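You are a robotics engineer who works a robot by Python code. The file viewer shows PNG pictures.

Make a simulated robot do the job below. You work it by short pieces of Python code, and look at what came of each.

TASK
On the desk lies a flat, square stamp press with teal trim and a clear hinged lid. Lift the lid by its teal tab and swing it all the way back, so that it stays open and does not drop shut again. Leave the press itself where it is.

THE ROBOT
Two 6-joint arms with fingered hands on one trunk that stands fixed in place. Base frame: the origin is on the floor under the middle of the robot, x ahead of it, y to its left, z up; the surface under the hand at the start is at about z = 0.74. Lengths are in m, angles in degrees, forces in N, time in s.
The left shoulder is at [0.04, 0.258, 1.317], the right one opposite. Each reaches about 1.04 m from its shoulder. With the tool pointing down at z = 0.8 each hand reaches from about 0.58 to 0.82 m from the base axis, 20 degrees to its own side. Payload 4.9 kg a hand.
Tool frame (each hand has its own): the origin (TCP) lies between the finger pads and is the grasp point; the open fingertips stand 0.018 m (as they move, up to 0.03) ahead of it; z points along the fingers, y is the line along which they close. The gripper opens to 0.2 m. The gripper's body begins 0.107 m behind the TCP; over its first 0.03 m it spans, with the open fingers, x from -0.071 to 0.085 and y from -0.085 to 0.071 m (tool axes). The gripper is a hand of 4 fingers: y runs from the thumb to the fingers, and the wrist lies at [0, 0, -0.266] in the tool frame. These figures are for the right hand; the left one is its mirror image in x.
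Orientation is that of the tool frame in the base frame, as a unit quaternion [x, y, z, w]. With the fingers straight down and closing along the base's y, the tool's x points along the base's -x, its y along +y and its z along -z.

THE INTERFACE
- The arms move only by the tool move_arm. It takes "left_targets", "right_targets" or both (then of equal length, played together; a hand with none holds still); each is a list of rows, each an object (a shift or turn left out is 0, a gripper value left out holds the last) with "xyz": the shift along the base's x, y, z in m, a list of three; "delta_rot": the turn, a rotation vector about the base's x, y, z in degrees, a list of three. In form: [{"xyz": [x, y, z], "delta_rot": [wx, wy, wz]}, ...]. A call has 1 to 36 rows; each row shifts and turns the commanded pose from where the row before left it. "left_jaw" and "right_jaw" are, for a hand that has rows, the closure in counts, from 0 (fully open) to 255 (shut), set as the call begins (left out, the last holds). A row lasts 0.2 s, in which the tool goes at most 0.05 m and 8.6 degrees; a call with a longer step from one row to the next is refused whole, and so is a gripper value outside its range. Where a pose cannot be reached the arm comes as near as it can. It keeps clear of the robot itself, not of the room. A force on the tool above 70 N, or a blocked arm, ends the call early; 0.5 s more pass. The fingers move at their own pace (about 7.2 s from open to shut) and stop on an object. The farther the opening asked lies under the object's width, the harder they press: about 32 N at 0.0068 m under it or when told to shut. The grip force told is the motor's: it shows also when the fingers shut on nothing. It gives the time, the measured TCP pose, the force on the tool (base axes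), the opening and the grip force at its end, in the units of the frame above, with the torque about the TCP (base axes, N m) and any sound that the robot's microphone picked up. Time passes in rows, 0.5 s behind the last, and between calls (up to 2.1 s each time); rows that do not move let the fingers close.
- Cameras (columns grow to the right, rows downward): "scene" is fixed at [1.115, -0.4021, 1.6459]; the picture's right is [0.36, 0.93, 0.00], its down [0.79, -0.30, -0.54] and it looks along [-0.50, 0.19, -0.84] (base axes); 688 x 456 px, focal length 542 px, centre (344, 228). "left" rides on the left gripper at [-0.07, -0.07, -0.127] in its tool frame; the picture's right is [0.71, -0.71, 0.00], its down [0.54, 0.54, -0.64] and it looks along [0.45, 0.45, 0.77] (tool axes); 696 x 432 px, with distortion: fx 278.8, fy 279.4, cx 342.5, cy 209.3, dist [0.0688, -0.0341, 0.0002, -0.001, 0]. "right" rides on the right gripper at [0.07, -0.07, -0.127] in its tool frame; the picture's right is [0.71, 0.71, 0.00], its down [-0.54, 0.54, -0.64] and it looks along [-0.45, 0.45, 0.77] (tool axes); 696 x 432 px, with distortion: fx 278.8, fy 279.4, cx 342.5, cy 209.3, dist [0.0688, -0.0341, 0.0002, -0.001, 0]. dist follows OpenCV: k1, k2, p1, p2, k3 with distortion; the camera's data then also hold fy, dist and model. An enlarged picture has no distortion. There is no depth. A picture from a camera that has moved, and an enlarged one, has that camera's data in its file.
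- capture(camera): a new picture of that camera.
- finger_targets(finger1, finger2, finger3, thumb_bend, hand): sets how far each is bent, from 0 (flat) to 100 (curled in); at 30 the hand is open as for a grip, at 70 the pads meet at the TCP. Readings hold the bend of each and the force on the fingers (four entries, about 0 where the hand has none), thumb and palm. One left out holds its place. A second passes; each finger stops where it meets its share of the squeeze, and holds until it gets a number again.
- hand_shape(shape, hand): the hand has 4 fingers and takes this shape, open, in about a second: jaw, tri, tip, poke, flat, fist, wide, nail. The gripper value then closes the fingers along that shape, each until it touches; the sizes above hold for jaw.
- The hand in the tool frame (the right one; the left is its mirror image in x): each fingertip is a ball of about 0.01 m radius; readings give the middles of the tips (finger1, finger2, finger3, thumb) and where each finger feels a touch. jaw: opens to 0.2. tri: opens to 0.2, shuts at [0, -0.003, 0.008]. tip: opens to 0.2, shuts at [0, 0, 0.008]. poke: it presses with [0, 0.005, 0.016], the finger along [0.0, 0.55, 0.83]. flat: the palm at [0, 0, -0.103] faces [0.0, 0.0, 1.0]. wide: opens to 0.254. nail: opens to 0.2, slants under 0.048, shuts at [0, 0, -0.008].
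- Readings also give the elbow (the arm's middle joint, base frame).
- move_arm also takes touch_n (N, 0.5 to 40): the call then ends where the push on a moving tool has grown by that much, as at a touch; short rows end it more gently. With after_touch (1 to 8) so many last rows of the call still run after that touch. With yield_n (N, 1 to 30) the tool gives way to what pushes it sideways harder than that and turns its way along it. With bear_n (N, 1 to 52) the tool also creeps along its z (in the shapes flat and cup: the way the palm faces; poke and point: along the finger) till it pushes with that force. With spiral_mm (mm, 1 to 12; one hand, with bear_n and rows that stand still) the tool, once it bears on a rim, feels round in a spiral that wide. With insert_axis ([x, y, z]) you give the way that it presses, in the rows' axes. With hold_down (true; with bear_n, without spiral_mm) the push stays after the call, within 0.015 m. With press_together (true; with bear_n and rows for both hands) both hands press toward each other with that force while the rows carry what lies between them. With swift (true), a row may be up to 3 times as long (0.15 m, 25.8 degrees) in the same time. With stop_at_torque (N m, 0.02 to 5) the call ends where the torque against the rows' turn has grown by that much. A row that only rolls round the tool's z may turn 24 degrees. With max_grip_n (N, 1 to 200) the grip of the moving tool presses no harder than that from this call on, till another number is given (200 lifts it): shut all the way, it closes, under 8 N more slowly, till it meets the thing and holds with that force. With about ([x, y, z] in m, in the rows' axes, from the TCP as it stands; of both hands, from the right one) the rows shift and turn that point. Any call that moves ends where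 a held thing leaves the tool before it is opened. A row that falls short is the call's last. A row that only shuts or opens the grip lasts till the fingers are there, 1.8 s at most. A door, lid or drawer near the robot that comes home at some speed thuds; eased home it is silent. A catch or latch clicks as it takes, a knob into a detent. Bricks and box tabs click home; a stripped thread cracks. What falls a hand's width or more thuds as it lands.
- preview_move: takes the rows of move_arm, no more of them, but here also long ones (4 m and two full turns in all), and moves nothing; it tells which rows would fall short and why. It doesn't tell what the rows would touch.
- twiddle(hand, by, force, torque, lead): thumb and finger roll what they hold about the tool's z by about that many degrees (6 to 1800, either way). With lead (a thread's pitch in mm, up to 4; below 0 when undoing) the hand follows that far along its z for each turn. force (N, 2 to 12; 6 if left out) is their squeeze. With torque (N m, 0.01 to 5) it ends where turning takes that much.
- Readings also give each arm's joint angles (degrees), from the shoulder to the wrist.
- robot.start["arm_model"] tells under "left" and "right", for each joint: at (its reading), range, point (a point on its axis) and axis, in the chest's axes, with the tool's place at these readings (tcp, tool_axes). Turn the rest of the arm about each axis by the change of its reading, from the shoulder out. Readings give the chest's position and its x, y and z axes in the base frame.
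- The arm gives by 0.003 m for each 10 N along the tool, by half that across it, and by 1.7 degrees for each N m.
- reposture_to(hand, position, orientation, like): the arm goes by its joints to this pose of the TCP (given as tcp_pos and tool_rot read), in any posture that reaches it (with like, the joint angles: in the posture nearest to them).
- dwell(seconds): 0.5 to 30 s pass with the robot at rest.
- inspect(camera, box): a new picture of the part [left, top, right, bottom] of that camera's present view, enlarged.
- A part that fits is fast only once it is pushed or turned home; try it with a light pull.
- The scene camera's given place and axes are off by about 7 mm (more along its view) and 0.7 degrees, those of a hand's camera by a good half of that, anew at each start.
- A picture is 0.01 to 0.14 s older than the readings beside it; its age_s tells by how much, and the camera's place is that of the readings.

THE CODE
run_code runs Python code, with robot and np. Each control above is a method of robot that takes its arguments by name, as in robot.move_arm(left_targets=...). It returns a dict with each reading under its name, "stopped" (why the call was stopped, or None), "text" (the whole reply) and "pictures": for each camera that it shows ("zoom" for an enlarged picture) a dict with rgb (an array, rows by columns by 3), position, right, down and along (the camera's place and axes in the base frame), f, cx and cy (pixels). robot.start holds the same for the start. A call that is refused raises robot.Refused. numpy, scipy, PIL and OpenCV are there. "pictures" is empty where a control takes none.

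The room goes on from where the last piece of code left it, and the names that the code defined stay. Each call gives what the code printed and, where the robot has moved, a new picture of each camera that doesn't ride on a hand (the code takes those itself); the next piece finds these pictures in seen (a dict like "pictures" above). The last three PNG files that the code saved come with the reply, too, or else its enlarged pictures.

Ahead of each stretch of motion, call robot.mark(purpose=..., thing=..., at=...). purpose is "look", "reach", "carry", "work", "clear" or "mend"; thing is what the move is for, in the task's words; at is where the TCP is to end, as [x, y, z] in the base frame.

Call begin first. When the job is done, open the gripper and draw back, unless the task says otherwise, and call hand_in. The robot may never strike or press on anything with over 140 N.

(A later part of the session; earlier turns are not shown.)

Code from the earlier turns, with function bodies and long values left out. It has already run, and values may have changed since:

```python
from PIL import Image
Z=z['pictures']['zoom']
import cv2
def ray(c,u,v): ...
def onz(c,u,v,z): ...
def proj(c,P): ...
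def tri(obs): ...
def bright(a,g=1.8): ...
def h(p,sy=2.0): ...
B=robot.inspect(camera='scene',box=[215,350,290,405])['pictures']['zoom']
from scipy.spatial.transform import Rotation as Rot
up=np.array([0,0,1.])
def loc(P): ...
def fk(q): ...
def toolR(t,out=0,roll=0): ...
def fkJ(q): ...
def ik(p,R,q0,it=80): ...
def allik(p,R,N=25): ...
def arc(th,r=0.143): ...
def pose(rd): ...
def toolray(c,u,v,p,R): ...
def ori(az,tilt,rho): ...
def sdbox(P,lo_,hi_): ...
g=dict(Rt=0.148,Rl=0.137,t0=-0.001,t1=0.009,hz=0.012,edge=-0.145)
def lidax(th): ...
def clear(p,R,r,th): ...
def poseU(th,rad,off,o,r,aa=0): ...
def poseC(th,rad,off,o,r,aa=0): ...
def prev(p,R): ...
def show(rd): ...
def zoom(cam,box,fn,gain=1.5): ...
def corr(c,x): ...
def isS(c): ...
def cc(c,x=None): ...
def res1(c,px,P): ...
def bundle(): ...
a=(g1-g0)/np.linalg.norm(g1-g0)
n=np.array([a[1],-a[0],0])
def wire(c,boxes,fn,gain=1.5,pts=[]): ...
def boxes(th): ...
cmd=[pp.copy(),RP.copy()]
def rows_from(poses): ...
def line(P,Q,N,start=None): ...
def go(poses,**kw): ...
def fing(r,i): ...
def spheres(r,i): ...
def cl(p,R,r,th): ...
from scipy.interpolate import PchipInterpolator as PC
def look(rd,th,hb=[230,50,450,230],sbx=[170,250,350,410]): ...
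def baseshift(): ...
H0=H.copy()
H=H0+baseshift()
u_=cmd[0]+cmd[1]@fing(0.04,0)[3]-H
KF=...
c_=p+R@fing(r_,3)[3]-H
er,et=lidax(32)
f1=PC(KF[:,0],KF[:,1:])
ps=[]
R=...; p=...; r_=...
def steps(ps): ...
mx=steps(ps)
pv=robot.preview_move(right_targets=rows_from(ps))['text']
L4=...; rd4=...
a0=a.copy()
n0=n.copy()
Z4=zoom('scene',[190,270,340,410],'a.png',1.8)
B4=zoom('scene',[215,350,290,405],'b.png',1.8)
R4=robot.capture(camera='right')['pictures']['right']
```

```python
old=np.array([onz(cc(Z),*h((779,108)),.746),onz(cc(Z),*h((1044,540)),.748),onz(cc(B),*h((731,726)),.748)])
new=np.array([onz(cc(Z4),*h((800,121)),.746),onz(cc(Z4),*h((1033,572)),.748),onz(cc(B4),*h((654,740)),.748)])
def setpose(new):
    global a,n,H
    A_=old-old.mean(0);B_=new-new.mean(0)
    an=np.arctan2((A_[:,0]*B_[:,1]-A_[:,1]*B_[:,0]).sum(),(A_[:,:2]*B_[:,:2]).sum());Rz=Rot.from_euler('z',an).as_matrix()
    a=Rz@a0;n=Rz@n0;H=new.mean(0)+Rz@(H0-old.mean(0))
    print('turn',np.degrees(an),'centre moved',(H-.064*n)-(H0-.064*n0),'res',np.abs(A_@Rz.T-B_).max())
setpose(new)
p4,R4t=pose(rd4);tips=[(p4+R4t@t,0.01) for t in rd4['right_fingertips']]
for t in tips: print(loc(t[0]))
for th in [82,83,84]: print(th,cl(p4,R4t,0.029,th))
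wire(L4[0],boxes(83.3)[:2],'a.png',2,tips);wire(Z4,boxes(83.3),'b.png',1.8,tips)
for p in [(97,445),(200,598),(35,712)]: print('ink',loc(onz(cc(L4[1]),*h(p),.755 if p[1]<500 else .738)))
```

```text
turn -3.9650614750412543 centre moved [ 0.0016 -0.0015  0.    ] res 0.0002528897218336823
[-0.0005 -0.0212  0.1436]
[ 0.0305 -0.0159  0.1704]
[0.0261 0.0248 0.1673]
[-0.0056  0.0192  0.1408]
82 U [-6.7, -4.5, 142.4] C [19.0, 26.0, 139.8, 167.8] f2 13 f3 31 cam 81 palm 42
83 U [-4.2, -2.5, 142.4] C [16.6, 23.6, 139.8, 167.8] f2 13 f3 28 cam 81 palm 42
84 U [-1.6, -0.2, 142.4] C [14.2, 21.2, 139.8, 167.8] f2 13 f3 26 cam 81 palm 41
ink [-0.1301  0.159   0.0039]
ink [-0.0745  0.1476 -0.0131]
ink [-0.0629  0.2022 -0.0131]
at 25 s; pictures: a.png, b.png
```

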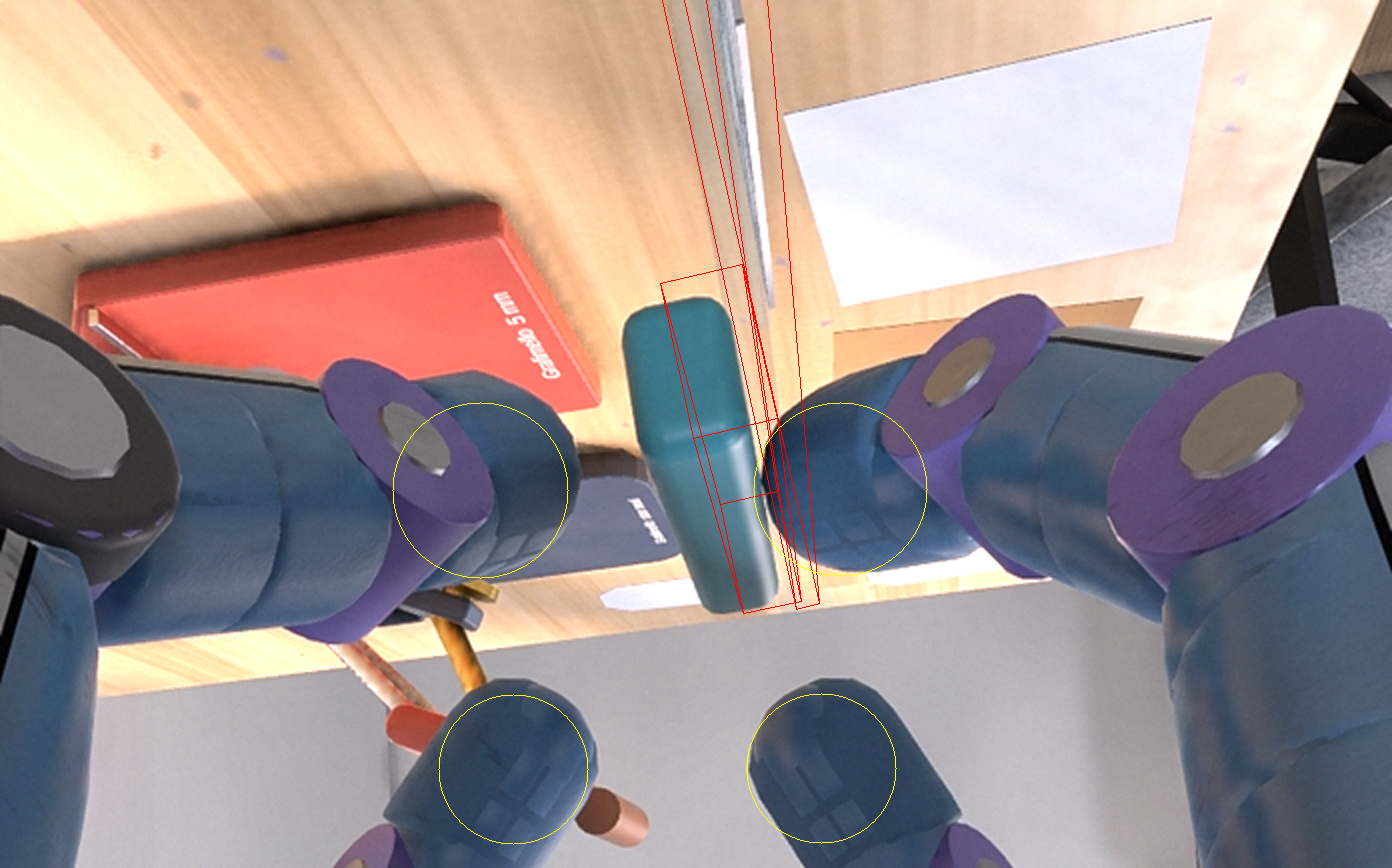

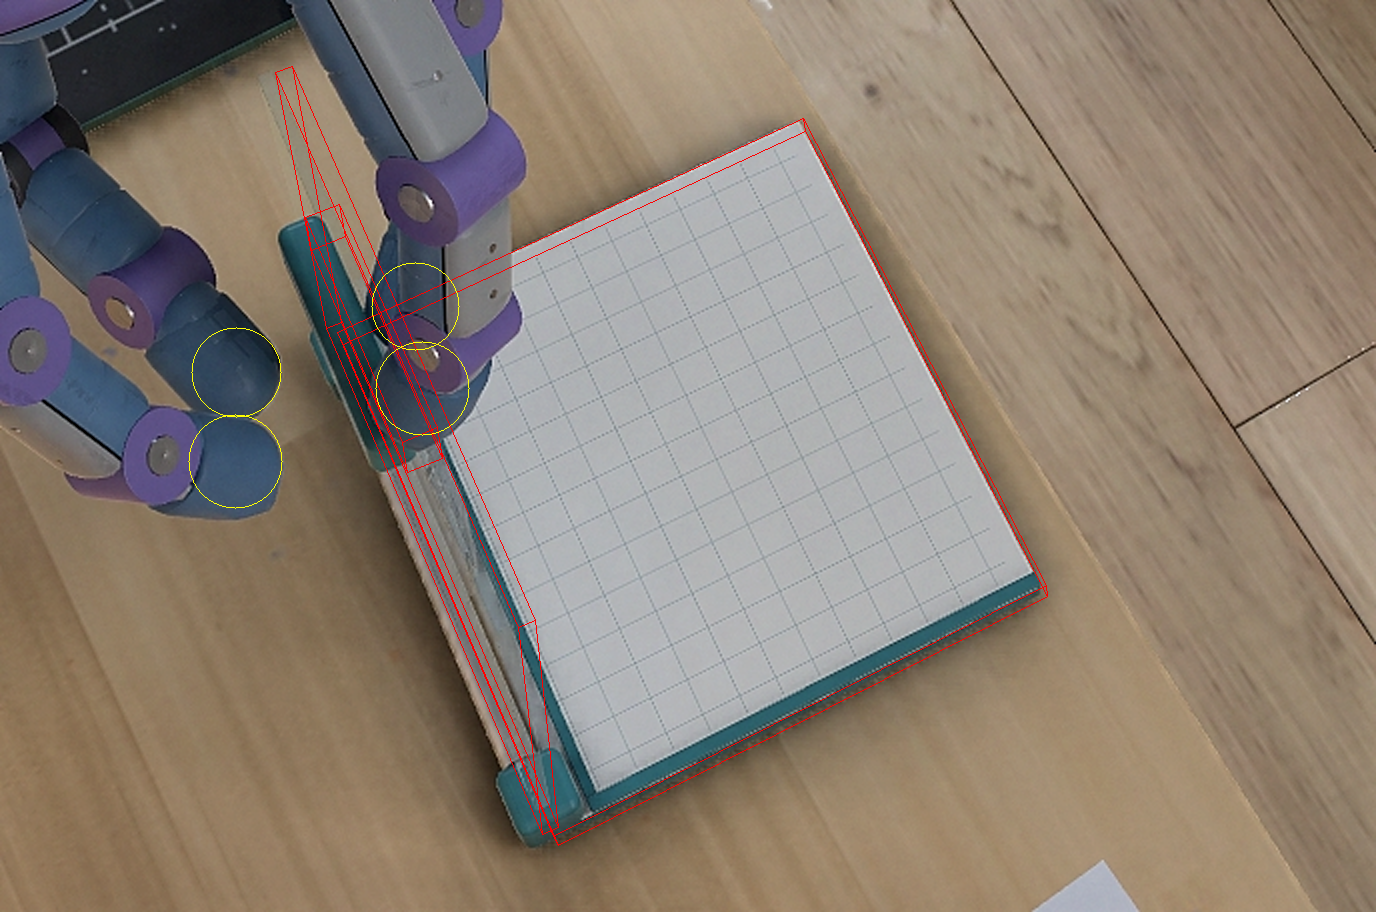

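```python
H0=H0+0.0012*up;setpose(new);g.update(hz=.0142,t0=.001,t1=.0098)
def angs(R):
    z=R[:,2];az=np.degrees(np.arctan2(z@n,z@a));tl=np.degrees(np.arccos(-z[2]));Q=ori(az,tl,0).T@R
    return az,tl,np.degrees(np.arctan2(Q[1,0],Q[0,0]))
def polar(P,off):
    v=loc(P);rad=np.sqrt(v[1]**2+v[2]**2-off**2);return (np.degrees(np.arctan2(v[2],-v[1])-np.arctan2(off,rad)))%360,rad,v[0]
th_,rad_,aa_=polar(cmd[0]+cmd[1]@fing(.029,0)[3],-.009);o_=angs(cmd[1]);print(th_,rad_,aa_,o_)
KF=np.array([[0,th_,rad_,-.009,*o_,aa_],[3,88,.1455,-.009,0,39.5,57,aa_],[10,96,.147,-.009,-2,39,68,aa_+.002]])
f1=PC(KF[:,0],KF[:,1:]);ps=[]
for k in range(1,11):
    v=f1(k);p,R=poseU(v[0],v[1],v[2],v[3:6],.029,v[6]);ps.append((p,R));print(round(v[0],1),cl(p,R,.029,v[0]),np.array(polar(p+R@fing(.029,3)[3],.02)))
mx=steps(ps)
pv=robot.preview_move(right_targets=rows_from(ps))['text'];print(pv)
if 'every row' in pv and mx[0]<6:
    robot.mark(purpose='work',thing='stamp press lid, by its teal tab',at=ps[-1][0].tolist())
    rd5=go(ps)
    p,R=pose(rd5);thC=polar(p+R@rd5['right_fingertips'][3],.0205);thU=polar(p+R@rd5['right_fingertips'][0],-.009);print(thU,thC)
    L5=look(rd5,thC[0],sbx=[110,250,330,420]);baseshift()
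```

```text
turn -3.9650614750412543 centre moved [ 0.0016 -0.0015  0.    ] res 0.0002528897218336823
84.99823884735275 0.14358739711883844 -0.00021731722562235358 (np.float64(0.8484330288995483), np.float64(40.128848396879775), np.float64(52.07235300894591))
86.0 U [0.0, 0.9, 143.5] C [11.8, 18.6, 140.2, 166.0] f2 12 f3 24 cam 81 palm 41 [90.7195  0.1403 -0.0056]
87.0 U [0.0, 1.4, 144.5] C [11.7, 18.6, 140.4, 165.1] f2 13 f3 24 cam 82 palm 42 [91.6532  0.1409 -0.0063]
88.0 U [-0.0, 1.8, 145.3] C [11.5, 18.5, 140.5, 163.9] f2 13 f3 25 cam 82 palm 42 [92.6287  0.1414 -0.007 ]
89.1 U [0.0, 2.1, 145.8] C [11.4, 18.5, 140.3, 162.6] f2 14 f3 26 cam 83 palm 43 [93.6387  0.1417 -0.0076]
90.2 U [0.0, 2.3, 146.4] C [11.3, 18.4, 140.2, 161.2] f2 14 f3 26 cam 83 palm 43 [94.668   0.1421 -0.0081]
91.3 U [-0.0, 2.4, 146.8] C [11.2, 18.3, 139.9, 159.8] f2 14 f3 26 cam 83 palm 44 [95.7189  0.1424 -0.0086]
92.4 U [0.0, 2.4, 147.1] C [11.0, 18.3, 139.6, 158.2] f2 14 f3 27 cam 84 palm 44 [96.7938  0.1427 -0.0089]
93.6 U [0.0, 2.5, 147.4] C [10.9, 18.2, 139.2, 156.6] f2 14 f3 27 cam 84 palm 44 [97.8951  0.143  -0.0092]
94.8 U [-0.0, 2.5, 147.5] C [10.8, 18.1, 138.6, 154.8] f2 15 f3 28 cam 84 palm 44 [99.025   0.1433 -0.0094]
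96.0 U [0.0, 2.4, 147.4] C [10.6, 18.0, 137.9, 153.0] f2 15 f3 28 cam 84 palm 44 [100.186    0.1434  -0.0096]
[[2.9 3.  3.1 3.1 3.2 3.2 3.3 3.3 3.4 3.5]
 [1.5 1.5 1.4 1.4 1.4 1.4 1.4 1.4 1.3 1.3]]
every row is in reach
right fingertips at the last pose, as now bent (base frame): [[0.757, -0.473, 0.9], [0.789, -0.484, 0.923], [0.783, -0.523, 0.913], [0.751, -0.512, 0.89]]
t: 27.3
right_tcp_pos: [0.7659, -0.4998, 0.9128]
right_tool_rot: [0.46, 0.823, 0.209, 0.259]
right_wrist_force: [-0.9, 0.0, 0.7]
right_torque: [-0.01, 0.01, 0.03]
right_width: 0.0396
right_finger_force: 0.1
right_shape: jaw
right_bend: [62.0, 63.0, 62.0, 62.0]
right_finger forces: [0.0, 0.0, 0.0, 0.1, 0.1, 0.0]
right_fingertips: [[0.0294, -0.0003, 0.0083], [0.0003, 0.0291, 0.0079], [-0.0288, 0.0002, 0.0078], [0.0006, -0.0293, 0.0076]]
right_joint angles: [27.2, 31.9, 0.0, 74.8, 63.4, -79.1, -18.4]
right_elbow: [0.215, -0.4539, 1.0501]
right joints allow a turn about the tool's z of: [190.0, -150.0]
err [ 0.0007 -0.0003 -0.0003] [0.0453 0.1243 0.1818]
tip [0.002 0.007 0.147]
tip [0.032  0.0219 0.1712]
tip [0.021  0.0601 0.1613]
tip [-0.0096  0.045   0.1374]
(np.float64(96.23946834951683), np.float64(0.14689185220541048), np.float64(0.001980914374965107)) (np.float64(99.9990344436192), np.float64(0.14312874927814767), np.float64(-0.009551519087907153))
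shift a,n mm -11.3 5.3 0.61
shift a,n mm -2.7 6.6 0.92
shift a,n mm 5.9 6.7 0.9
at 27 s; pictures: scene, a.png, b.png
```

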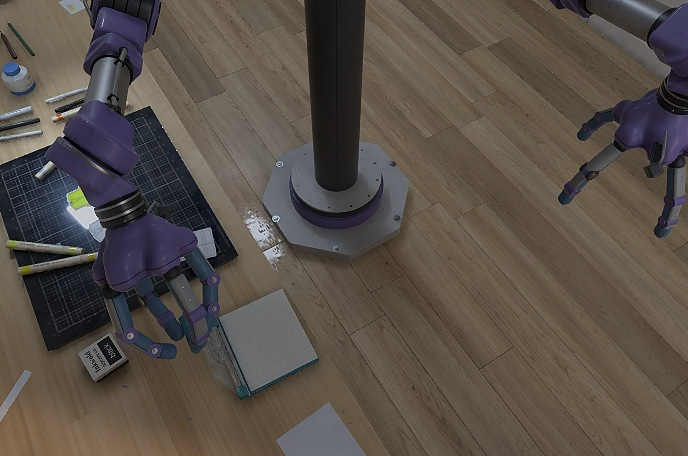

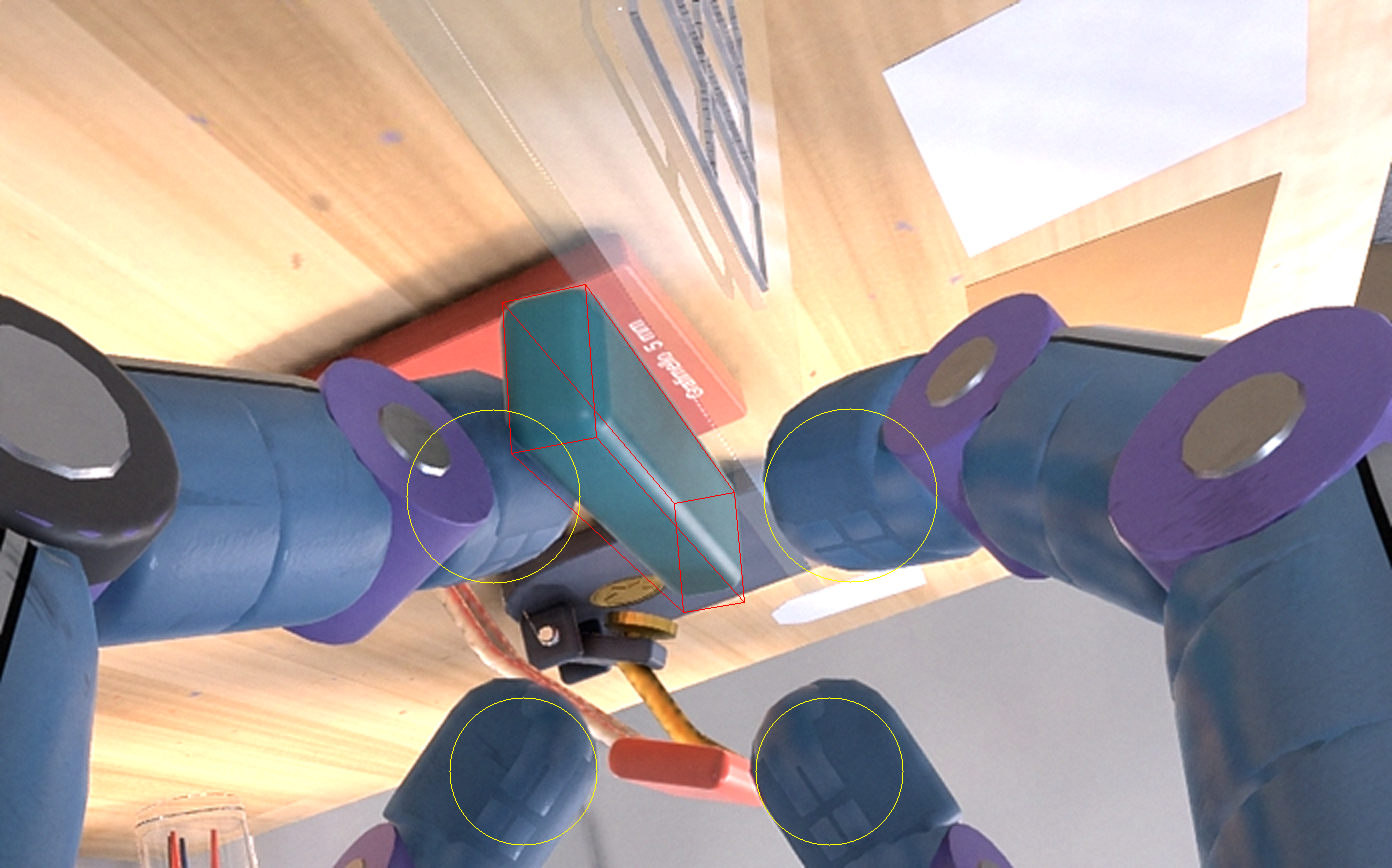

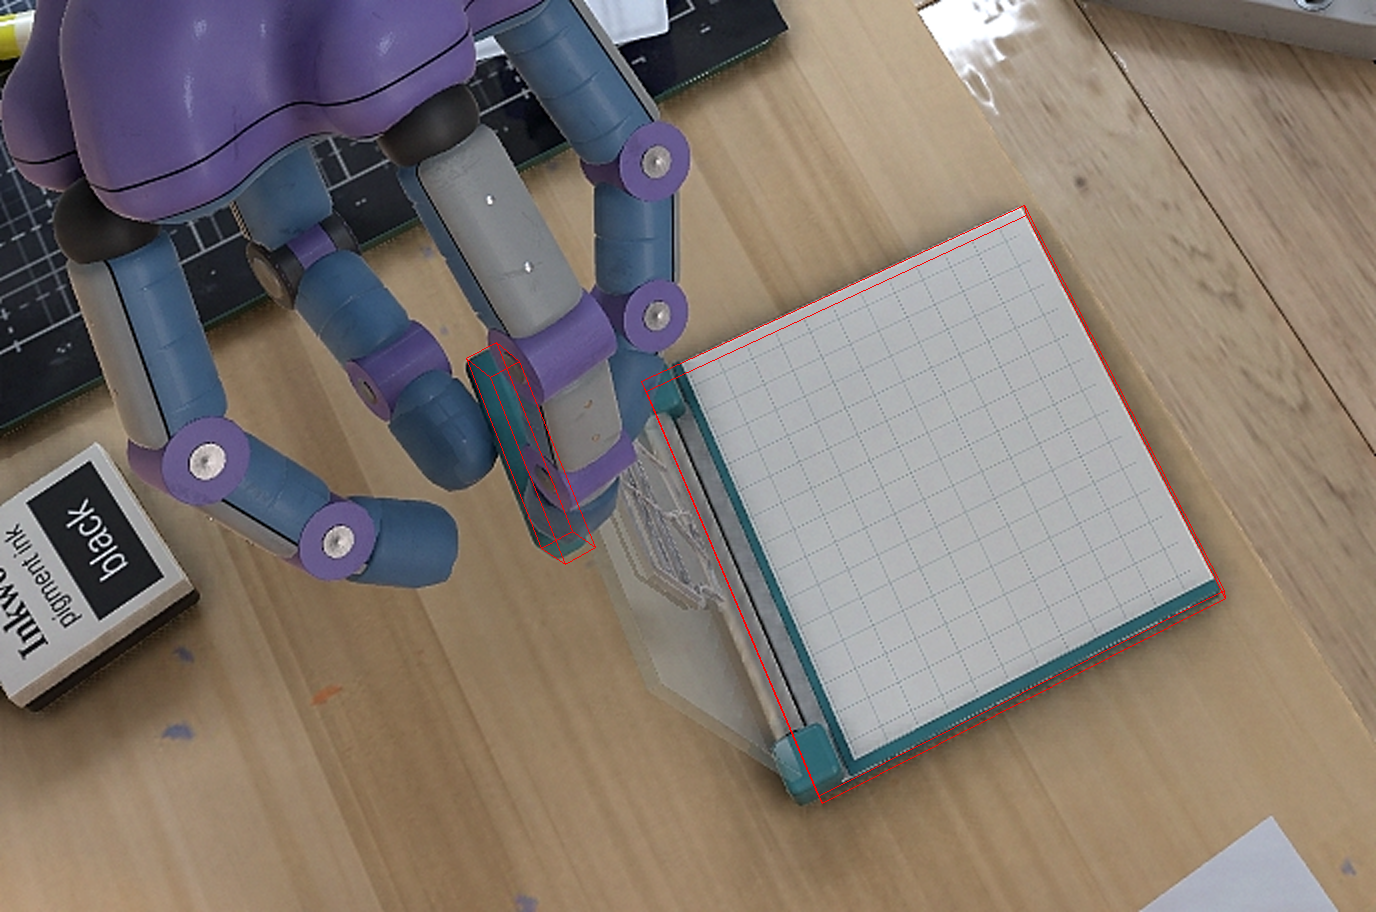

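```python
def clear(p,R,r,th):
    er,et=lidax(th);out={}
    for nm,(P,Rr) in {'U':spheres(r,0),'f2':spheres(r,1),'f3':spheres(r,2),'C':spheres(r,3),'cam':(np.array([[0.075,-0.075,-0.137]]),np.array([0.025])),'palm':(np.array([[0,0,-0.135]]),np.array([0.085]))}.items():
        W=p+P@R.T-H;Lq=W@np.c_[a,er,et];Wq=W@np.c_[a,n,up]
        out[nm]=[round(1000*(x-Rr).min(),1) for x in (sdbox(Lq,[-.03,g['Rt']-.015,g['t0']],[.03,g['Rt'],g['t1']]),sdbox(Lq,[-.076,0,-.003],[.076,g['Rl'],.002]),sdbox(Wq,[-1,g['edge'],-.05],[1,1,-g['hz']]),sdbox(Wq,[-.135,.145,-.02],[-.066,.218,.007]))]
    return out
def poseE(th,beta,o,r,aa):
    er,et=lidax(th);R=ori(*o);b=np.radians(beta)
    return H+aa*a+g['Rt']*er+g['t1']*et+0.0103*(np.cos(b)*n-np.sin(b)*up)-R@fing(r,3)[3],R
q5=np.array(rd5['right_joint angles'])
for r_ in [.045,.055]:
  for o in [(-2,39,68),(-2,44,68),(3,42,68),(6,42,62),(6,42,75),(10,42,62)]:
    p,R=poseE(177,0,o,r_,-.01);p=p+.003*n;q,e=ik(p,R,q5+[20,0,0,-35,0,20,0],it=300);J=fing(r_,3);d=R@(J[2]-J[3])
    print(r_,o,np.round(q),round(e,4),'hook',round(np.degrees(np.arctan2(d@n,d@up))),cl(p,R,r_,177),robot.preview_move(right_targets=rows_from([(p,R)]))['text'].split('\n')[0][:110])
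```

```text
0.045 (-2, 39, 68) [ 47.  30.   0.  23.  67. -55. -61.] 0.0 hook 21 U [21.7, -7.9, 13.3] C [3.3, 16.7, -1.7, 4.2] f2 31 f3 36 cam 54 palm 41 every row is in reach
0.045 (-2, 44, 68) [ 41.  31.   0.  31.  74. -53. -63.] 0.0 hook 24 U [22.1, -7.3, 15.1] C [3.3, 16.7, -1.6, -0.7] f2 36 f3 39 cam 45 palm 35 every row is in reach
0.045 (3, 42, 68) [ 40.  30.   0.  34.  65. -52. -53.] 0.0 hook 13 U [20.3, -8.1, 14.4] C [3.3, 16.5, -1.7, 1.1] f2 34 f3 39 cam 54 palm 37 every row is in reach
0.045 (6, 42, 62) [ 37.  30.   0.  38.  61. -50. -52.] 0.0 hook 12 U [21.0, -8.6, 10.1] C [3.3, 16.4, -1.8, 1.9] f2 31 f3 39 cam 52 palm 36 every row is in reach
0.045 (6, 42, 75) [ 40.  30.   0.  34.  62. -50. -42.] 0.0 hook 1 U [17.2, -3.6, 19.3] C [3.1, 15.1, -1.5, 0.2] f2 37 f3 36 cam 62 palm 38 every row is in reach
0.045 (10, 42, 62) [ 36.  29.   0.  40.  56. -49. -45.] 0.0 hook 4 U [19.4, -8.6, 10.1] C [3.3, 15.6, -1.8, 1.8] f2 31 f3 41 cam 54 palm 36 every row is in reach
0.055 (-2, 39, 68) [ 48.  30.   0.  23.  66. -55. -61.] 0.0 hook 15 U [35.4, -5.0, 16.8] C [3.3, 16.6, -1.7, 9.9] f2 43 f3 45 cam 60 palm 46 every row is in reach
0.055 (-2, 44, 68) [ 41.  31.   0.  31.  72. -53. -62.] 0.0 hook 17 U [35.8, -2.8, 19.0] C [3.3, 16.6, -1.6, 5.1] f2 50 f3 50 cam 51 palm 41 every row is in reach
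0.055 (3, 42, 68) [ 41.  30.   0.  33.  64. -52. -52.] 0.0 hook 8 U [33.6, -3.8, 18.1] C [3.3, 16.1, -1.7, 6.8] f2 47 f3 48 cam 60 palm 43 every row is in reach
0.055 (6, 42, 62) [ 38.  29.   0.  38.  60. -51. -51.] 0.0 hook 7 U [34.4, -8.0, 12.9] C [3.3, 15.9, -1.8, 7.4] f2 44 f3 50 cam 58 palm 42 every row is in reach
0.055 (6, 42, 75) [ 41.  30.   0.  33.  61. -50. -42.] 0.0 hook -1 U [29.7, 1.8, 24.0] C [2.8, 14.7, -1.5, 6.1] f2 49 f3 45 cam 64 palm 45 every row is in reach
0.055 (10, 42, 62) [ 37.  29.   0.  39.  55. -50. -44.] 0.0 hook 0 U [32.5, -7.9, 12.9] C [3.0, 15.0, -1.8, 7.4] f2 43 f3 50 cam 60 palm 42 every row is in reach
at 27 s; pictures: scene
```

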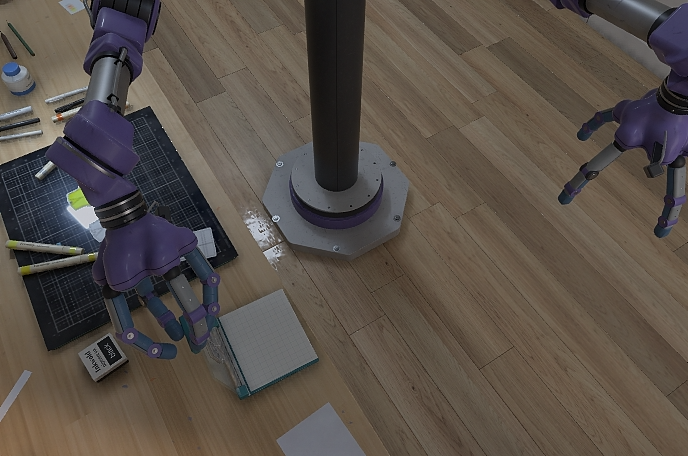

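```python
for o in [(-4,42,80),(-6,43,82)]:
    r_=.06;p,R=poseE(175.5,0,o,r_,-.01);p=p+.006*n;q,e=ik(p,R,q5+[20,0,0,-35,0,20,0],it=300);J=fing(r_,3);d=R@(J[2]-J[3])
    print(r_,o,np.round(q),round(e,4),'hook',round(np.degrees(np.arctan2(d@n,d@up))),cl(p,R,r_,175.5),robot.preview_move(right_targets=rows_from([(p,R)]))['text'].split('\n')[0][:110])
th_,rad_,aa_=polar(cmd[0]+cmd[1]@fing(.029,3)[3],.0203);o_=angs(cmd[1]);print(th_,rad_,aa_,o_)
KF=np.array([[0,th_,rad_,.0203,*o_,aa_],[3,103,.1432,.0203,-2,39,69,aa_],[11,116,.1445,.0203,-3,40,74,aa_],[15,122,.1455,.0203,-3,40.5,76,aa_]])
f1=PC(KF[:,0],KF[:,1:]);ps=[]
for k in range(1,16):
    v=f1(k);r_=min(.06,.029+.0139*.2*k);p,R=poseC(v[0],v[1],v[2],v[3:6],r_,v[6]);ps.append((p,R));print(round(v[0],1),cl(p,R,r_,v[0]),np.array(polar(p+R@fing(r_,0)[3],-.013)))
mx=steps(ps)
pv=robot.preview_move(right_targets=rows_from(ps))['text'];print(pv)
def after(rd,hb=[180,10,500,230]):
    p,R=pose(rd);thC=polar(p+R@rd['right_fingertips'][3],.0203);print('thumb',np.array(thC));L=look(rd,thC[0],hb=hb,sbx=[70,250,330,440]);baseshift();return L
if 'every row' in pv and mx[0]<8:
    robot.mark(purpose='work',thing='stamp press lid, by its teal tab',at=ps[-1][0].tolist())
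    rd6=go(ps,right_jaw=128);L6=after(rd6)
```

```text
0.06 (-4, 42, 80) [ 57.  30.   0.   8.  72. -52. -64.] 0.0007 hook 11 U [37.3, 10.3, 34.6] C [6.3, 19.5, 2.5, 12.5] f2 57 f3 50 cam 70 palm 51 every row is in reach
0.06 (-6, 43, 82) [ 58.  31.   0.   5.  75. -52. -67.] 0.0041 hook 14 U [38.0, 12.6, 37.0] C [6.3, 19.6, 2.6, 11.6] f2 59 f3 49 cam 68 palm 51 right hand would fall short: row 1 (row 1: the arm is stretched; short by 0.005 m and 0.0 degrees; no clear po
100.06612637339147 0.14339032081747138 -0.0095614799224585 (np.float64(-2.0000000000000018), np.float64(39.0), np.float64(68.00000000000001))
100.9 U [14.2, 12.4, 147.7] C [0.5, 9.7, 137.2, 157.4] f2 20 f3 22 cam 85 palm 46 [96.9459  0.1469  0.003 ]
101.9 U [17.9, 15.6, 148.0] C [0.5, 9.7, 136.3, 156.9] f2 24 f3 25 cam 85 palm 46 [96.4531  0.1472  0.0043]
103.0 U [21.6, 19.0, 148.2] C [0.5, 9.7, 135.3, 155.9] f2 29 f3 28 cam 85 palm 46 [96.0967  0.1474  0.0057]
104.3 U [25.3, 22.3, 148.3] C [0.5, 9.7, 134.1, 153.5] f2 34 f3 30 cam 84 palm 47 [95.9245  0.1475  0.0071]
105.8 U [29.0, 25.7, 148.4] C [0.5, 9.7, 132.8, 150.6] f2 39 f3 33 cam 84 palm 48 [95.9425  0.1475  0.0085]
107.4 U [32.6, 29.1, 148.3] C [0.3, 9.8, 131.2, 147.4] f2 44 f3 36 cam 84 palm 48 [96.1023  0.1474  0.01  ]
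109.1 U [36.2, 32.5, 148.2] C [-0.0, 9.8, 129.4, 144.1] f2 49 f3 39 cam 84 palm 49 [96.3559  0.1473  0.0115]
110.9 U [39.8, 35.9, 148.0] C [-0.3, 9.9, 127.5, 140.6] f2 52 f3 43 cam 84 palm 50 [96.656   0.1471  0.0131]
112.7 U [43.3, 39.3, 147.7] C [-0.6, 10.0, 125.5, 137.1] f2 55 f3 46 cam 84 palm 51 [96.9557  0.1468  0.0147]
114.4 U [46.7, 42.7, 147.4] C [-0.8, 10.1, 123.5, 133.7] f2 59 f3 50 cam 84 palm 52 [97.2088  0.1465  0.0163]
116.0 U [50.0, 46.0, 147.1] C [-1.1, 10.2, 121.4, 130.5] f2 62 f3 53 cam 84 palm 53 [97.3698  0.1462  0.0181]
117.5 U [50.2, 46.2, 145.8] C [-1.2, 10.3, 119.4, 127.5] f2 62 f3 54 cam 84 palm 53 [98.6696  0.145   0.0188]
119.0 U [49.8, 45.8, 144.3] C [-1.4, 10.4, 117.4, 124.5] f2 62 f3 54 cam 84 palm 53 [100.17     0.1437   0.0192]
120.5 U [49.4, 45.4, 142.7] C [-1.4, 10.5, 115.3, 121.6] f2 62 f3 55 cam 84 palm 52 [101.6592   0.1425   0.0197]
122.0 U [49.1, 45.0, 141.0] C [-1.5, 10.6, 113.1, 118.7] f2 62 f3 55 cam 84 palm 52 [103.1404   0.1412   0.0201]
[[2.4 2.6 2.8 3.1 3.5 3.8 4.  4.1 4.1 4.  3.8 4.1 4.2 4.1 4. ]
 [0.3 0.3 0.4 0.4 0.5 0.5 0.6 0.6 0.6 0.6 0.6 0.5 0.5 0.5 0.5]]
every row is in reach
right fingertips at the last pose, as now bent (base frame): [[0.788, -0.512, 0.898], [0.818, -0.528, 0.921], [0.809, -0.566, 0.907], [0.779, -0.55, 0.884]]
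t: 30.8
right_tcp_pos: [0.7924, -0.5414, 0.9099]
right_tool_rot: [0.507, 0.79, 0.236, 0.253]
right_wrist_force: [-0.4, -0.8, -0.1]
right_torque: [0.01, -0.01, 0.03]
right_width: 0.1006
right_finger_force: 0.1
right_shape: jaw
right_bend: [50.0, 50.0, 50.0, 50.0]
right_finger forces: [0.0, 0.0, 0.1, 0.0, 0.2, 0.0]
right_fingertips: [[0.0589, 0.0005, 0.0077], [-0.0005, 0.0601, 0.0083], [-0.0591, -0.0009, 0.009], [0.0002, -0.0605, 0.008]]
right_joint angles: [33.9, 32.3, 0.0, 62.5, 65.3, -74.4, -21.0]
right_elbow: [0.2424, -0.4584, 1.0737]
right joints allow a turn about the tool's z of: [190.0, -150.0]
err [-0.0011 -0.0011  0.0011] [-0.1977 -0.0014  0.1088]
tip [0.0189 0.0219 0.1426]
tip [0.0765 0.0619 0.1892]
tip [0.0466 0.1353 0.1597]
tip [-0.0112  0.0954  0.1135]
thumb [122.1945   0.1468  -0.0112]
shift a,n mm -3.3 -10.9 0.63
shift a,n mm -2.8 6.6 0.97
shift a,n mm 5.8 6.5 0.91
at 31 s; pictures: scene, a.png, b.png
```

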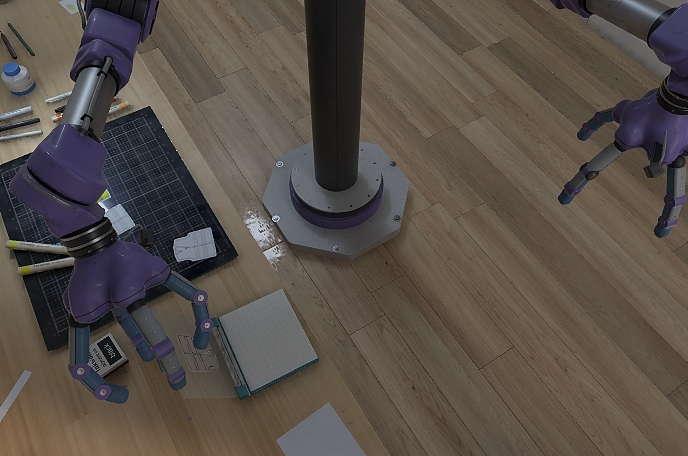

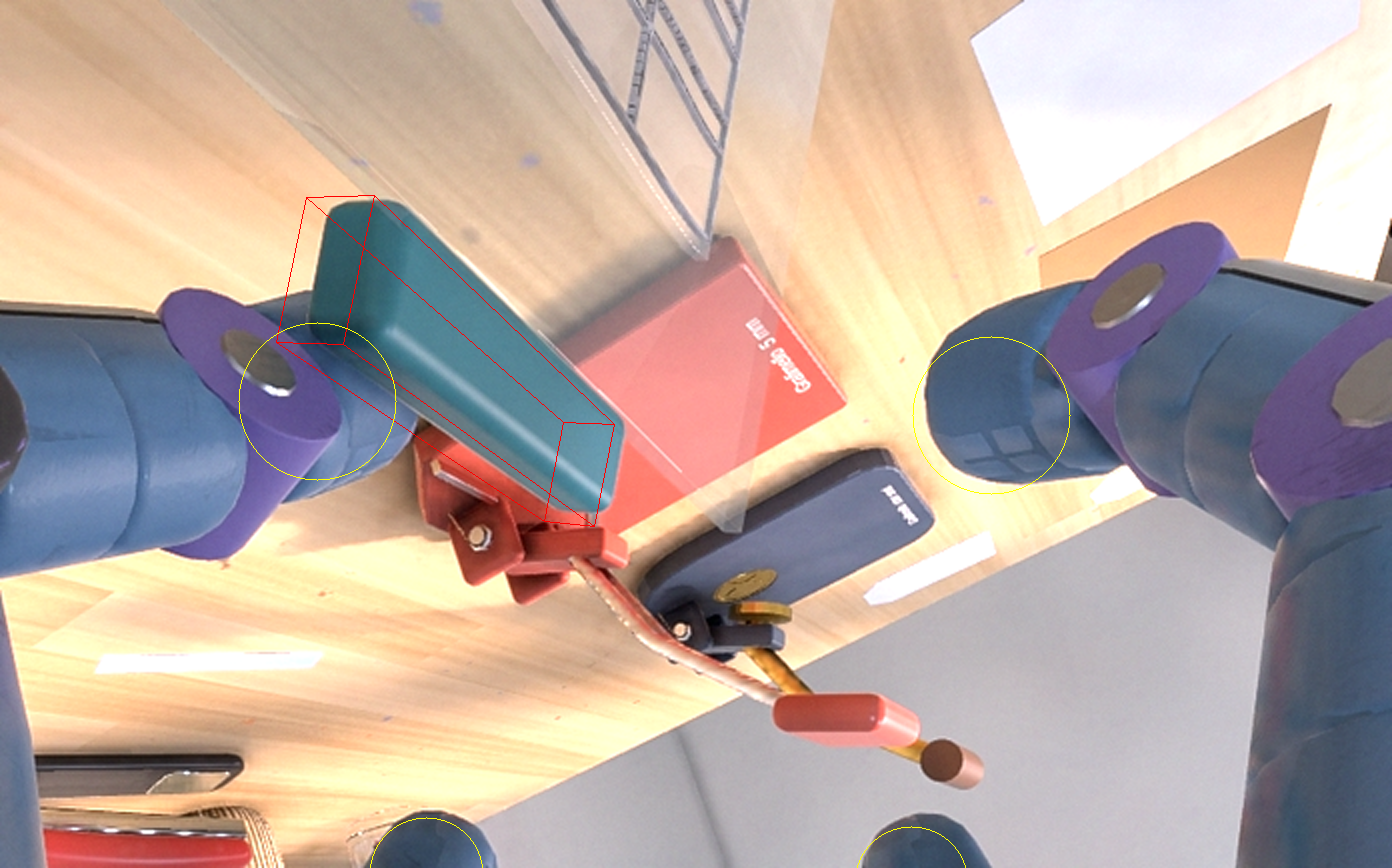

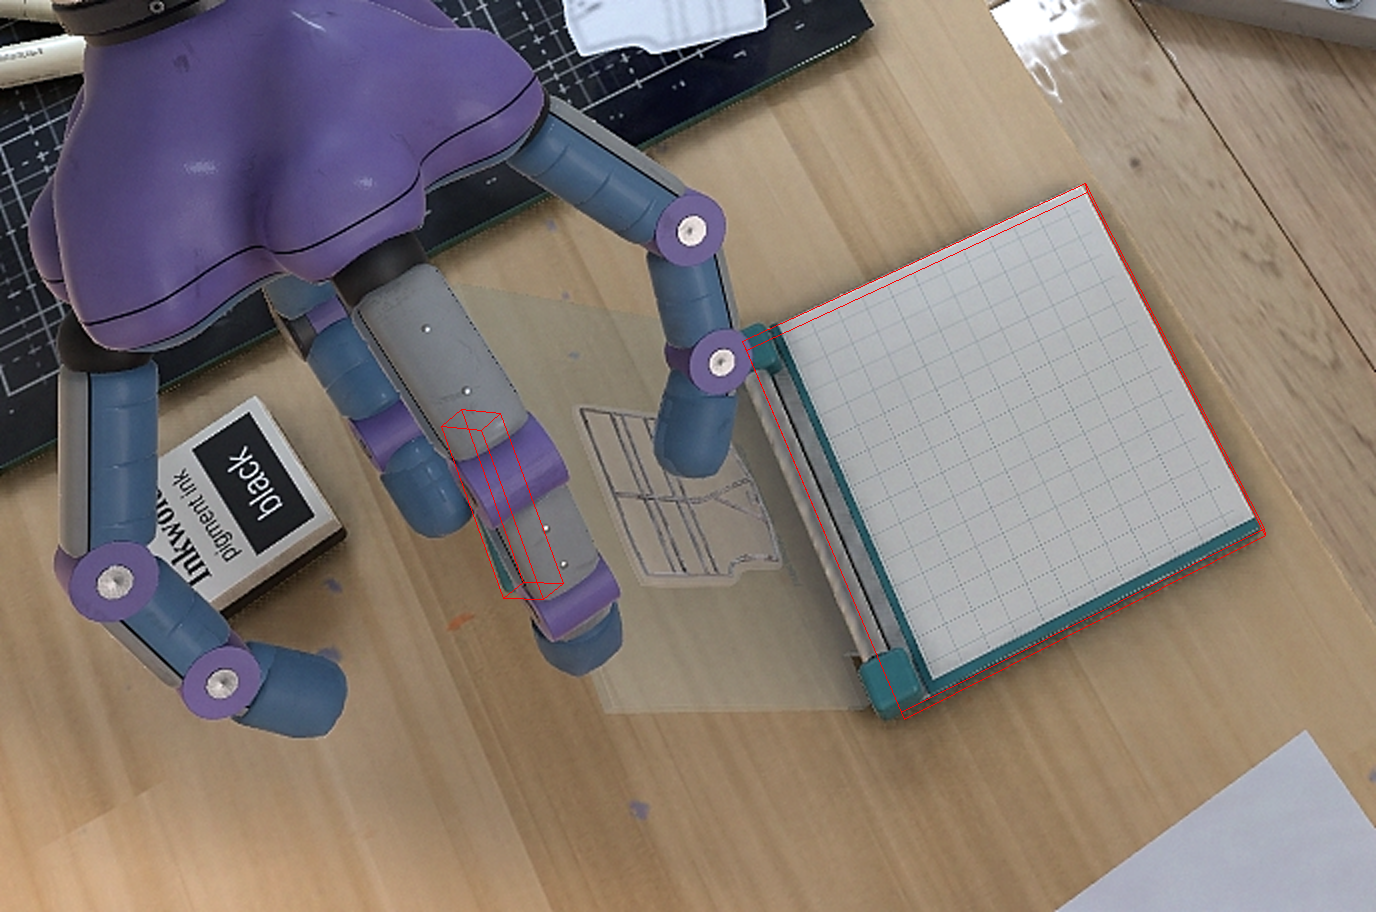

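```python
def edge(th): er,et=lidax(th);return H+g['Rt']*er+g['t1']*et
def poseO(th,dn,du,o,aa,r=.06):
    R=ori(*o);return edge(th)+aa*a+dn*n+du*up-R@fing(r,3)[3],R
d=cmd[0]+cmd[1]@fing(.06,3)[3]-edge(121.2);print(d@a,d@n,d@up)
KO=np.array([[121.2,d@n,d@up,-3,40.5,76,d@a],[141,.0100,-.0075,-3,42,77,d@a],[161,.0097,-.0075,-3,44,78,d@a],[172.3,.0092,-.0075,-3,45,78,d@a]])
fo=PC(KO[:,0],KO[:,1:])
def seg(t0,t1,N):
    out=[]
    for th in np.linspace(t0,t1,N+1)[1:]:
        v=fo(th);out.append(poseO(th,v[0],v[1],v[2:5],v[5]))
    return out
q=np.array(rd6['right_joint angles'])
for th in [131,141,151,161,167,172.3]:
    v=fo(th);p,R=poseO(th,v[0],v[1],v[2:5],v[5]);q,e=ik(p,R,q,it=200);print(th,np.round(q),round(e,4),cl(p,R,.06,th),np.array(polar(p+R@fing(.06,0)[3],-.014)))
ps=seg(121.2,141,9);mx=steps(ps)
pv=robot.preview_move(right_targets=rows_from(ps))['text'];print(pv)
if 'every row' in pv and mx[0]<8:
    robot.mark(purpose='work',thing='stamp press lid, by its teal tab',at=ps[-1][0].tolist())
    rd7=go(ps);L7=after(rd7)
```

```text
-0.009561479922458519 0.009268062161110431 -0.008883608885072447
131 [ 35.  33.   0.  57.  67. -71. -26.] 0.0 U [44.9, 39.6, 126.5] C [0.7, 13.9, 97.9, 100.2] f2 60 f3 57 cam 80 palm 51 [113.6047   0.1314   0.0202]
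141 [ 36.  33.   0.  52.  68. -67. -32.] 0.0 U [43.0, 34.3, 108.2] C [0.8, 14.8, 78.6, 80.6] f2 58 f3 58 cam 77 palm 50 [124.5451   0.121    0.0203]
151 [ 38.  33.   0.  45.  70. -63. -38.] 0.0 U [41.6, 26.9, 87.0] C [0.7, 15.0, 56.3, 59.9] f2 57 f3 58 cam 75 palm 48 [136.4346   0.1106   0.0204]
161 [ 40.  32.   0.  39.  72. -58. -45.] 0.0 U [40.9, 18.4, 63.7] C [0.5, 14.7, 32.1, 37.6] f2 56 f3 57 cam 72 palm 44 [149.5339   0.1005   0.0202]
167 [ 41.  32.   0.  34.  73. -56. -50.] 0.0 U [41.0, 12.6, 48.9] C [0.3, 14.3, 17.0, 23.5] f2 55 f3 56 cam 69 palm 42 [158.1733   0.0946   0.0199]
172.3 [ 43.  31.   0.  30.  74. -54. -54.] 0.0 U [41.3, 7.2, 35.5] C [0.1, 13.7, 3.4, 10.8] f2 55 f3 55 cam 66 palm 40 [166.3388   0.0897   0.0197]
[[5.7 5.7 5.7 5.7 5.6 5.6 5.6 5.6 5.6]
 [0.2 0.2 0.2 0.2 0.2 0.2 0.2 0.2 0.2]]
every row is in reach
right fingertips at the last pose, as now bent (base frame): [[0.783, -0.522, 0.86], [0.843, -0.556, 0.908], [0.823, -0.632, 0.878], [0.762, -0.598, 0.83]]
t: 33.1
right_tcp_pos: [0.7976, -0.5773, 0.8767]
right_tool_rot: [0.511, 0.781, 0.25, 0.258]
right_wrist_force: [-0.6, -1.0, 0.6]
right_torque: [-0.03, 0.0, 0.06]
right_width: 0.0996
right_finger_force: 0.1
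right_shape: jaw
right_bend: [50.0, 50.0, 50.0, 50.0]
right_finger forces: [0.0, 0.0, 0.0, 0.0, 0.8, 0.1]
right_fingertips: [[0.0589, 0.0005, 0.0077], [-0.0005, 0.0601, 0.0083], [-0.0591, -0.0009, 0.009], [0.0002, -0.0605, 0.008]]
right_touch: [-, -, -, [0.0079, -0.0596, -0.0002]]
right_joint angles: [36.3, 33.0, 0.0, 51.7, 68.3, -67.0, -31.7]
right_elbow: [0.253, -0.4602, 1.0848]
right joints allow a turn about the tool's z of: [200.0, -140.0]
err [0.0001 0.0008 0.0013] [ 0.2131 -0.0674  0.2461]
tip [0.0204 0.0578 0.1103]
tip [0.0763 0.0993 0.1576]
tip [0.0465 0.1718 0.1259]
tip [-0.0096  0.1304  0.0789]
thumb [141.1718   0.151   -0.0096]
shift a,n mm -3.0 -2.5 0.98
shift a,n mm -2.8 6.6 0.97
shift a,n mm 5.8 6.5 0.91
at 33 s; pictures: scene, a.png, b.png
```

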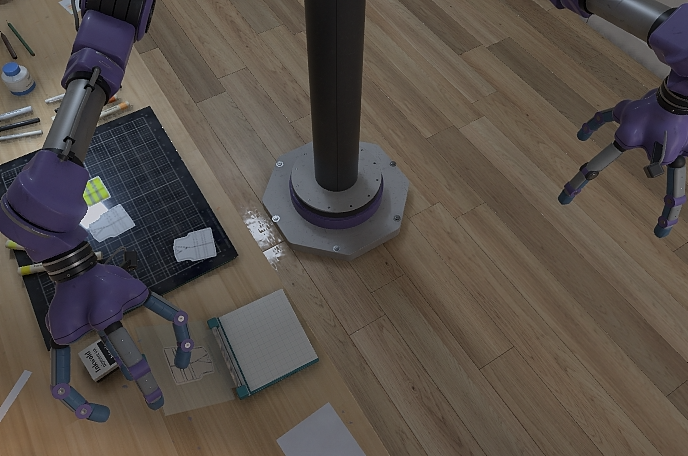

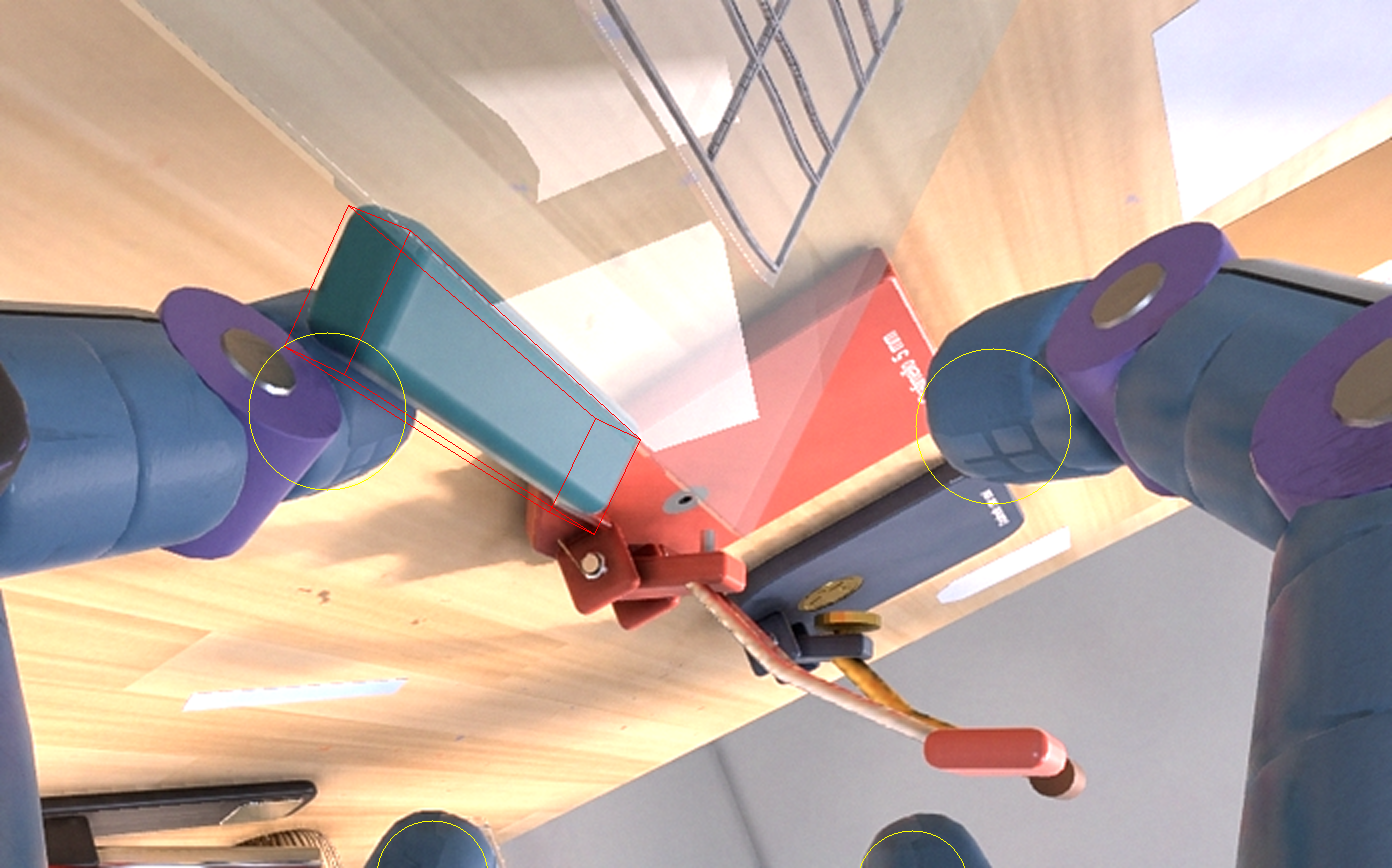

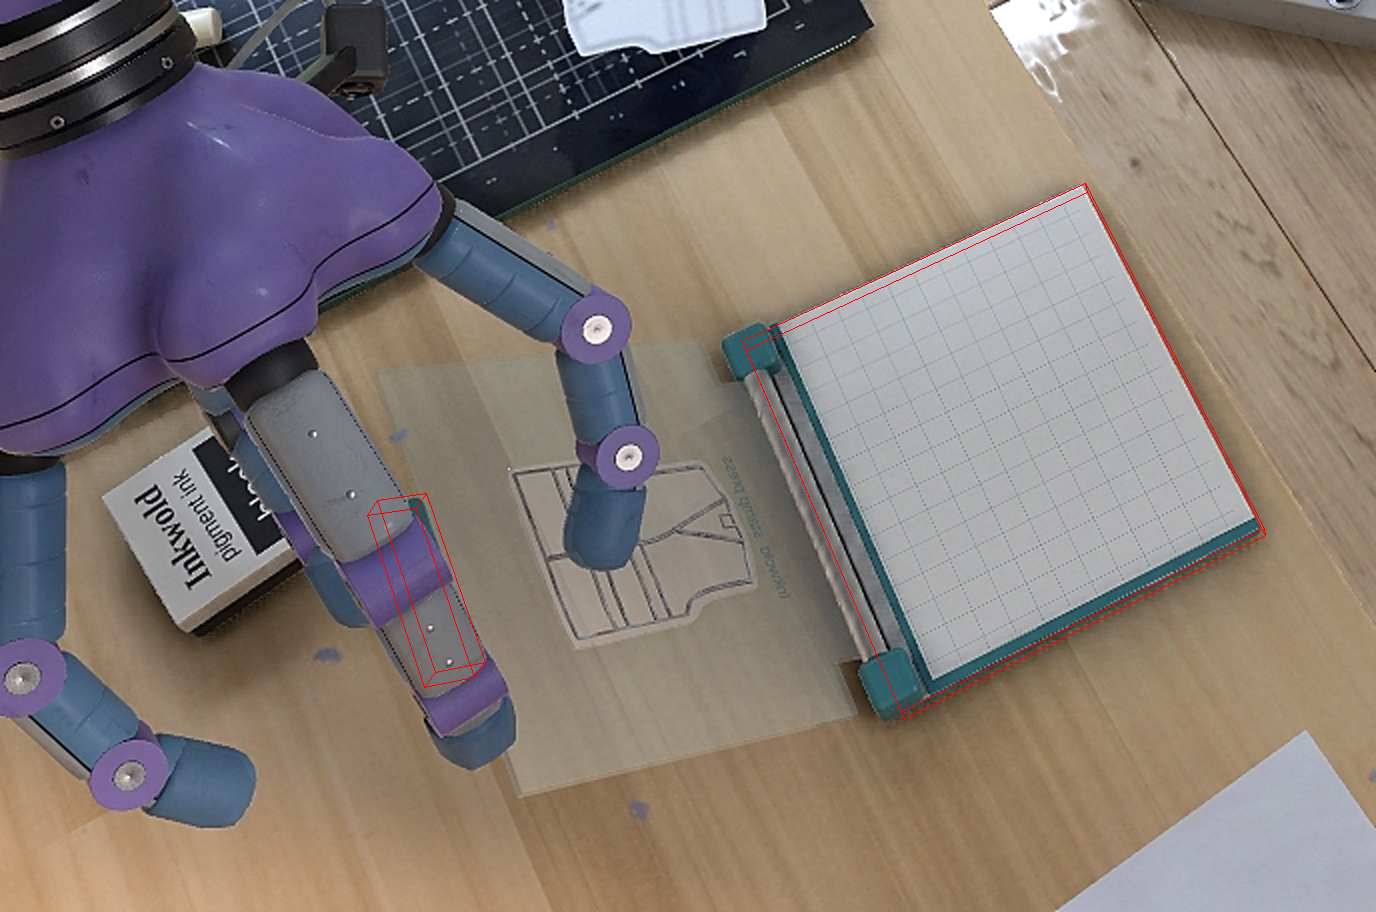

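```python
KO[2,1]=.0106;KO[3,1]=.0104;fo=PC(KO[:,0],KO[:,1:])
ps=seg(141,159,9);mx=steps(ps)
pv=robot.preview_move(right_targets=rows_from(ps))['text'];print(pv)
if 'every row' in pv and mx[0]<8:
    robot.mark(purpose='work',thing='stamp press lid, by its teal tab',at=ps[-1][0].tolist())
    rd8=go(ps);L8=after(rd8)
c=L5[1];im=cv2.resize(bright(c['rgb'][200:380,0:130],2.2),None,fx=5,fy=5,interpolation=cv2.INTER_CUBIC)
b0=onz(cc(c),*h((200,598)),.738)
for hh in [0,.01,.02,.03]:
    u=proj(cc(c),b0+hh*up);cv2.circle(im,(int((u[0]+.5)*5),int((u[1]-200+.5)*5)),3,(255,0,0),-1)
Image.fromarray(im).save('c.png')
```

```text
[[5.2 5.2 5.2 5.2 5.1 5.1 5.1 5.1 5.1]
 [0.2 0.2 0.2 0.2 0.2 0.2 0.2 0.2 0.2]]
every row is in reach
right fingertips at the last pose, as now bent (base frame): [[0.785, -0.544, 0.821], [0.844, -0.579, 0.87], [0.824, -0.654, 0.838], [0.765, -0.619, 0.789]]
t: 35.4
right_tcp_pos: [0.7995, -0.5993, 0.8338]
right_tool_rot: [0.516, 0.772, 0.26, 0.267]
right_wrist_force: [-0.8, -0.8, -0.2]
right_torque: [-0.05, -0.02, 0.04]
right_width: 0.0983
right_finger_force: 0.1
right_shape: jaw
right_bend: [50.0, 50.0, 50.0, 51.0]
right_finger forces: [0.1, 0.0, 0.1, 0.1, 1.2, 0.0]
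right_fingertips: [[0.0589, 0.0005, 0.0077], [-0.0005, 0.0601, 0.0083], [-0.0591, -0.0009, 0.009], [-0.0011, -0.0601, 0.0082]]
right_touch: [-, -, -, [0.0078, -0.0558, 0.0072]]
right_joint angles: [39.6, 32.3, 0.0, 39.5, 71.2, -59.2, -43.7]
right_elbow: [0.2668, -0.4575, 1.0945]
right joints allow a turn about the tool's z of: [210.0, -130.0]
err [ 0.0004  0.0009 -0.0013] [-0.0019  0.0733  0.0316]
tip [0.0208 0.0796 0.0678]
tip [0.0746 0.1225 0.1162]
tip [0.0446 0.1942 0.0829]
tip [-0.0088  0.1525  0.0351]
thumb [159.5858   0.1552  -0.0088]
shift a,n mm -3.3 -3.5 0.98
shift a,n mm -3.1 6.3 0.97
shift a,n mm 6.1 6.2 0.92
at 35 s; pictures: scene, a.png, b.png, c.png
```

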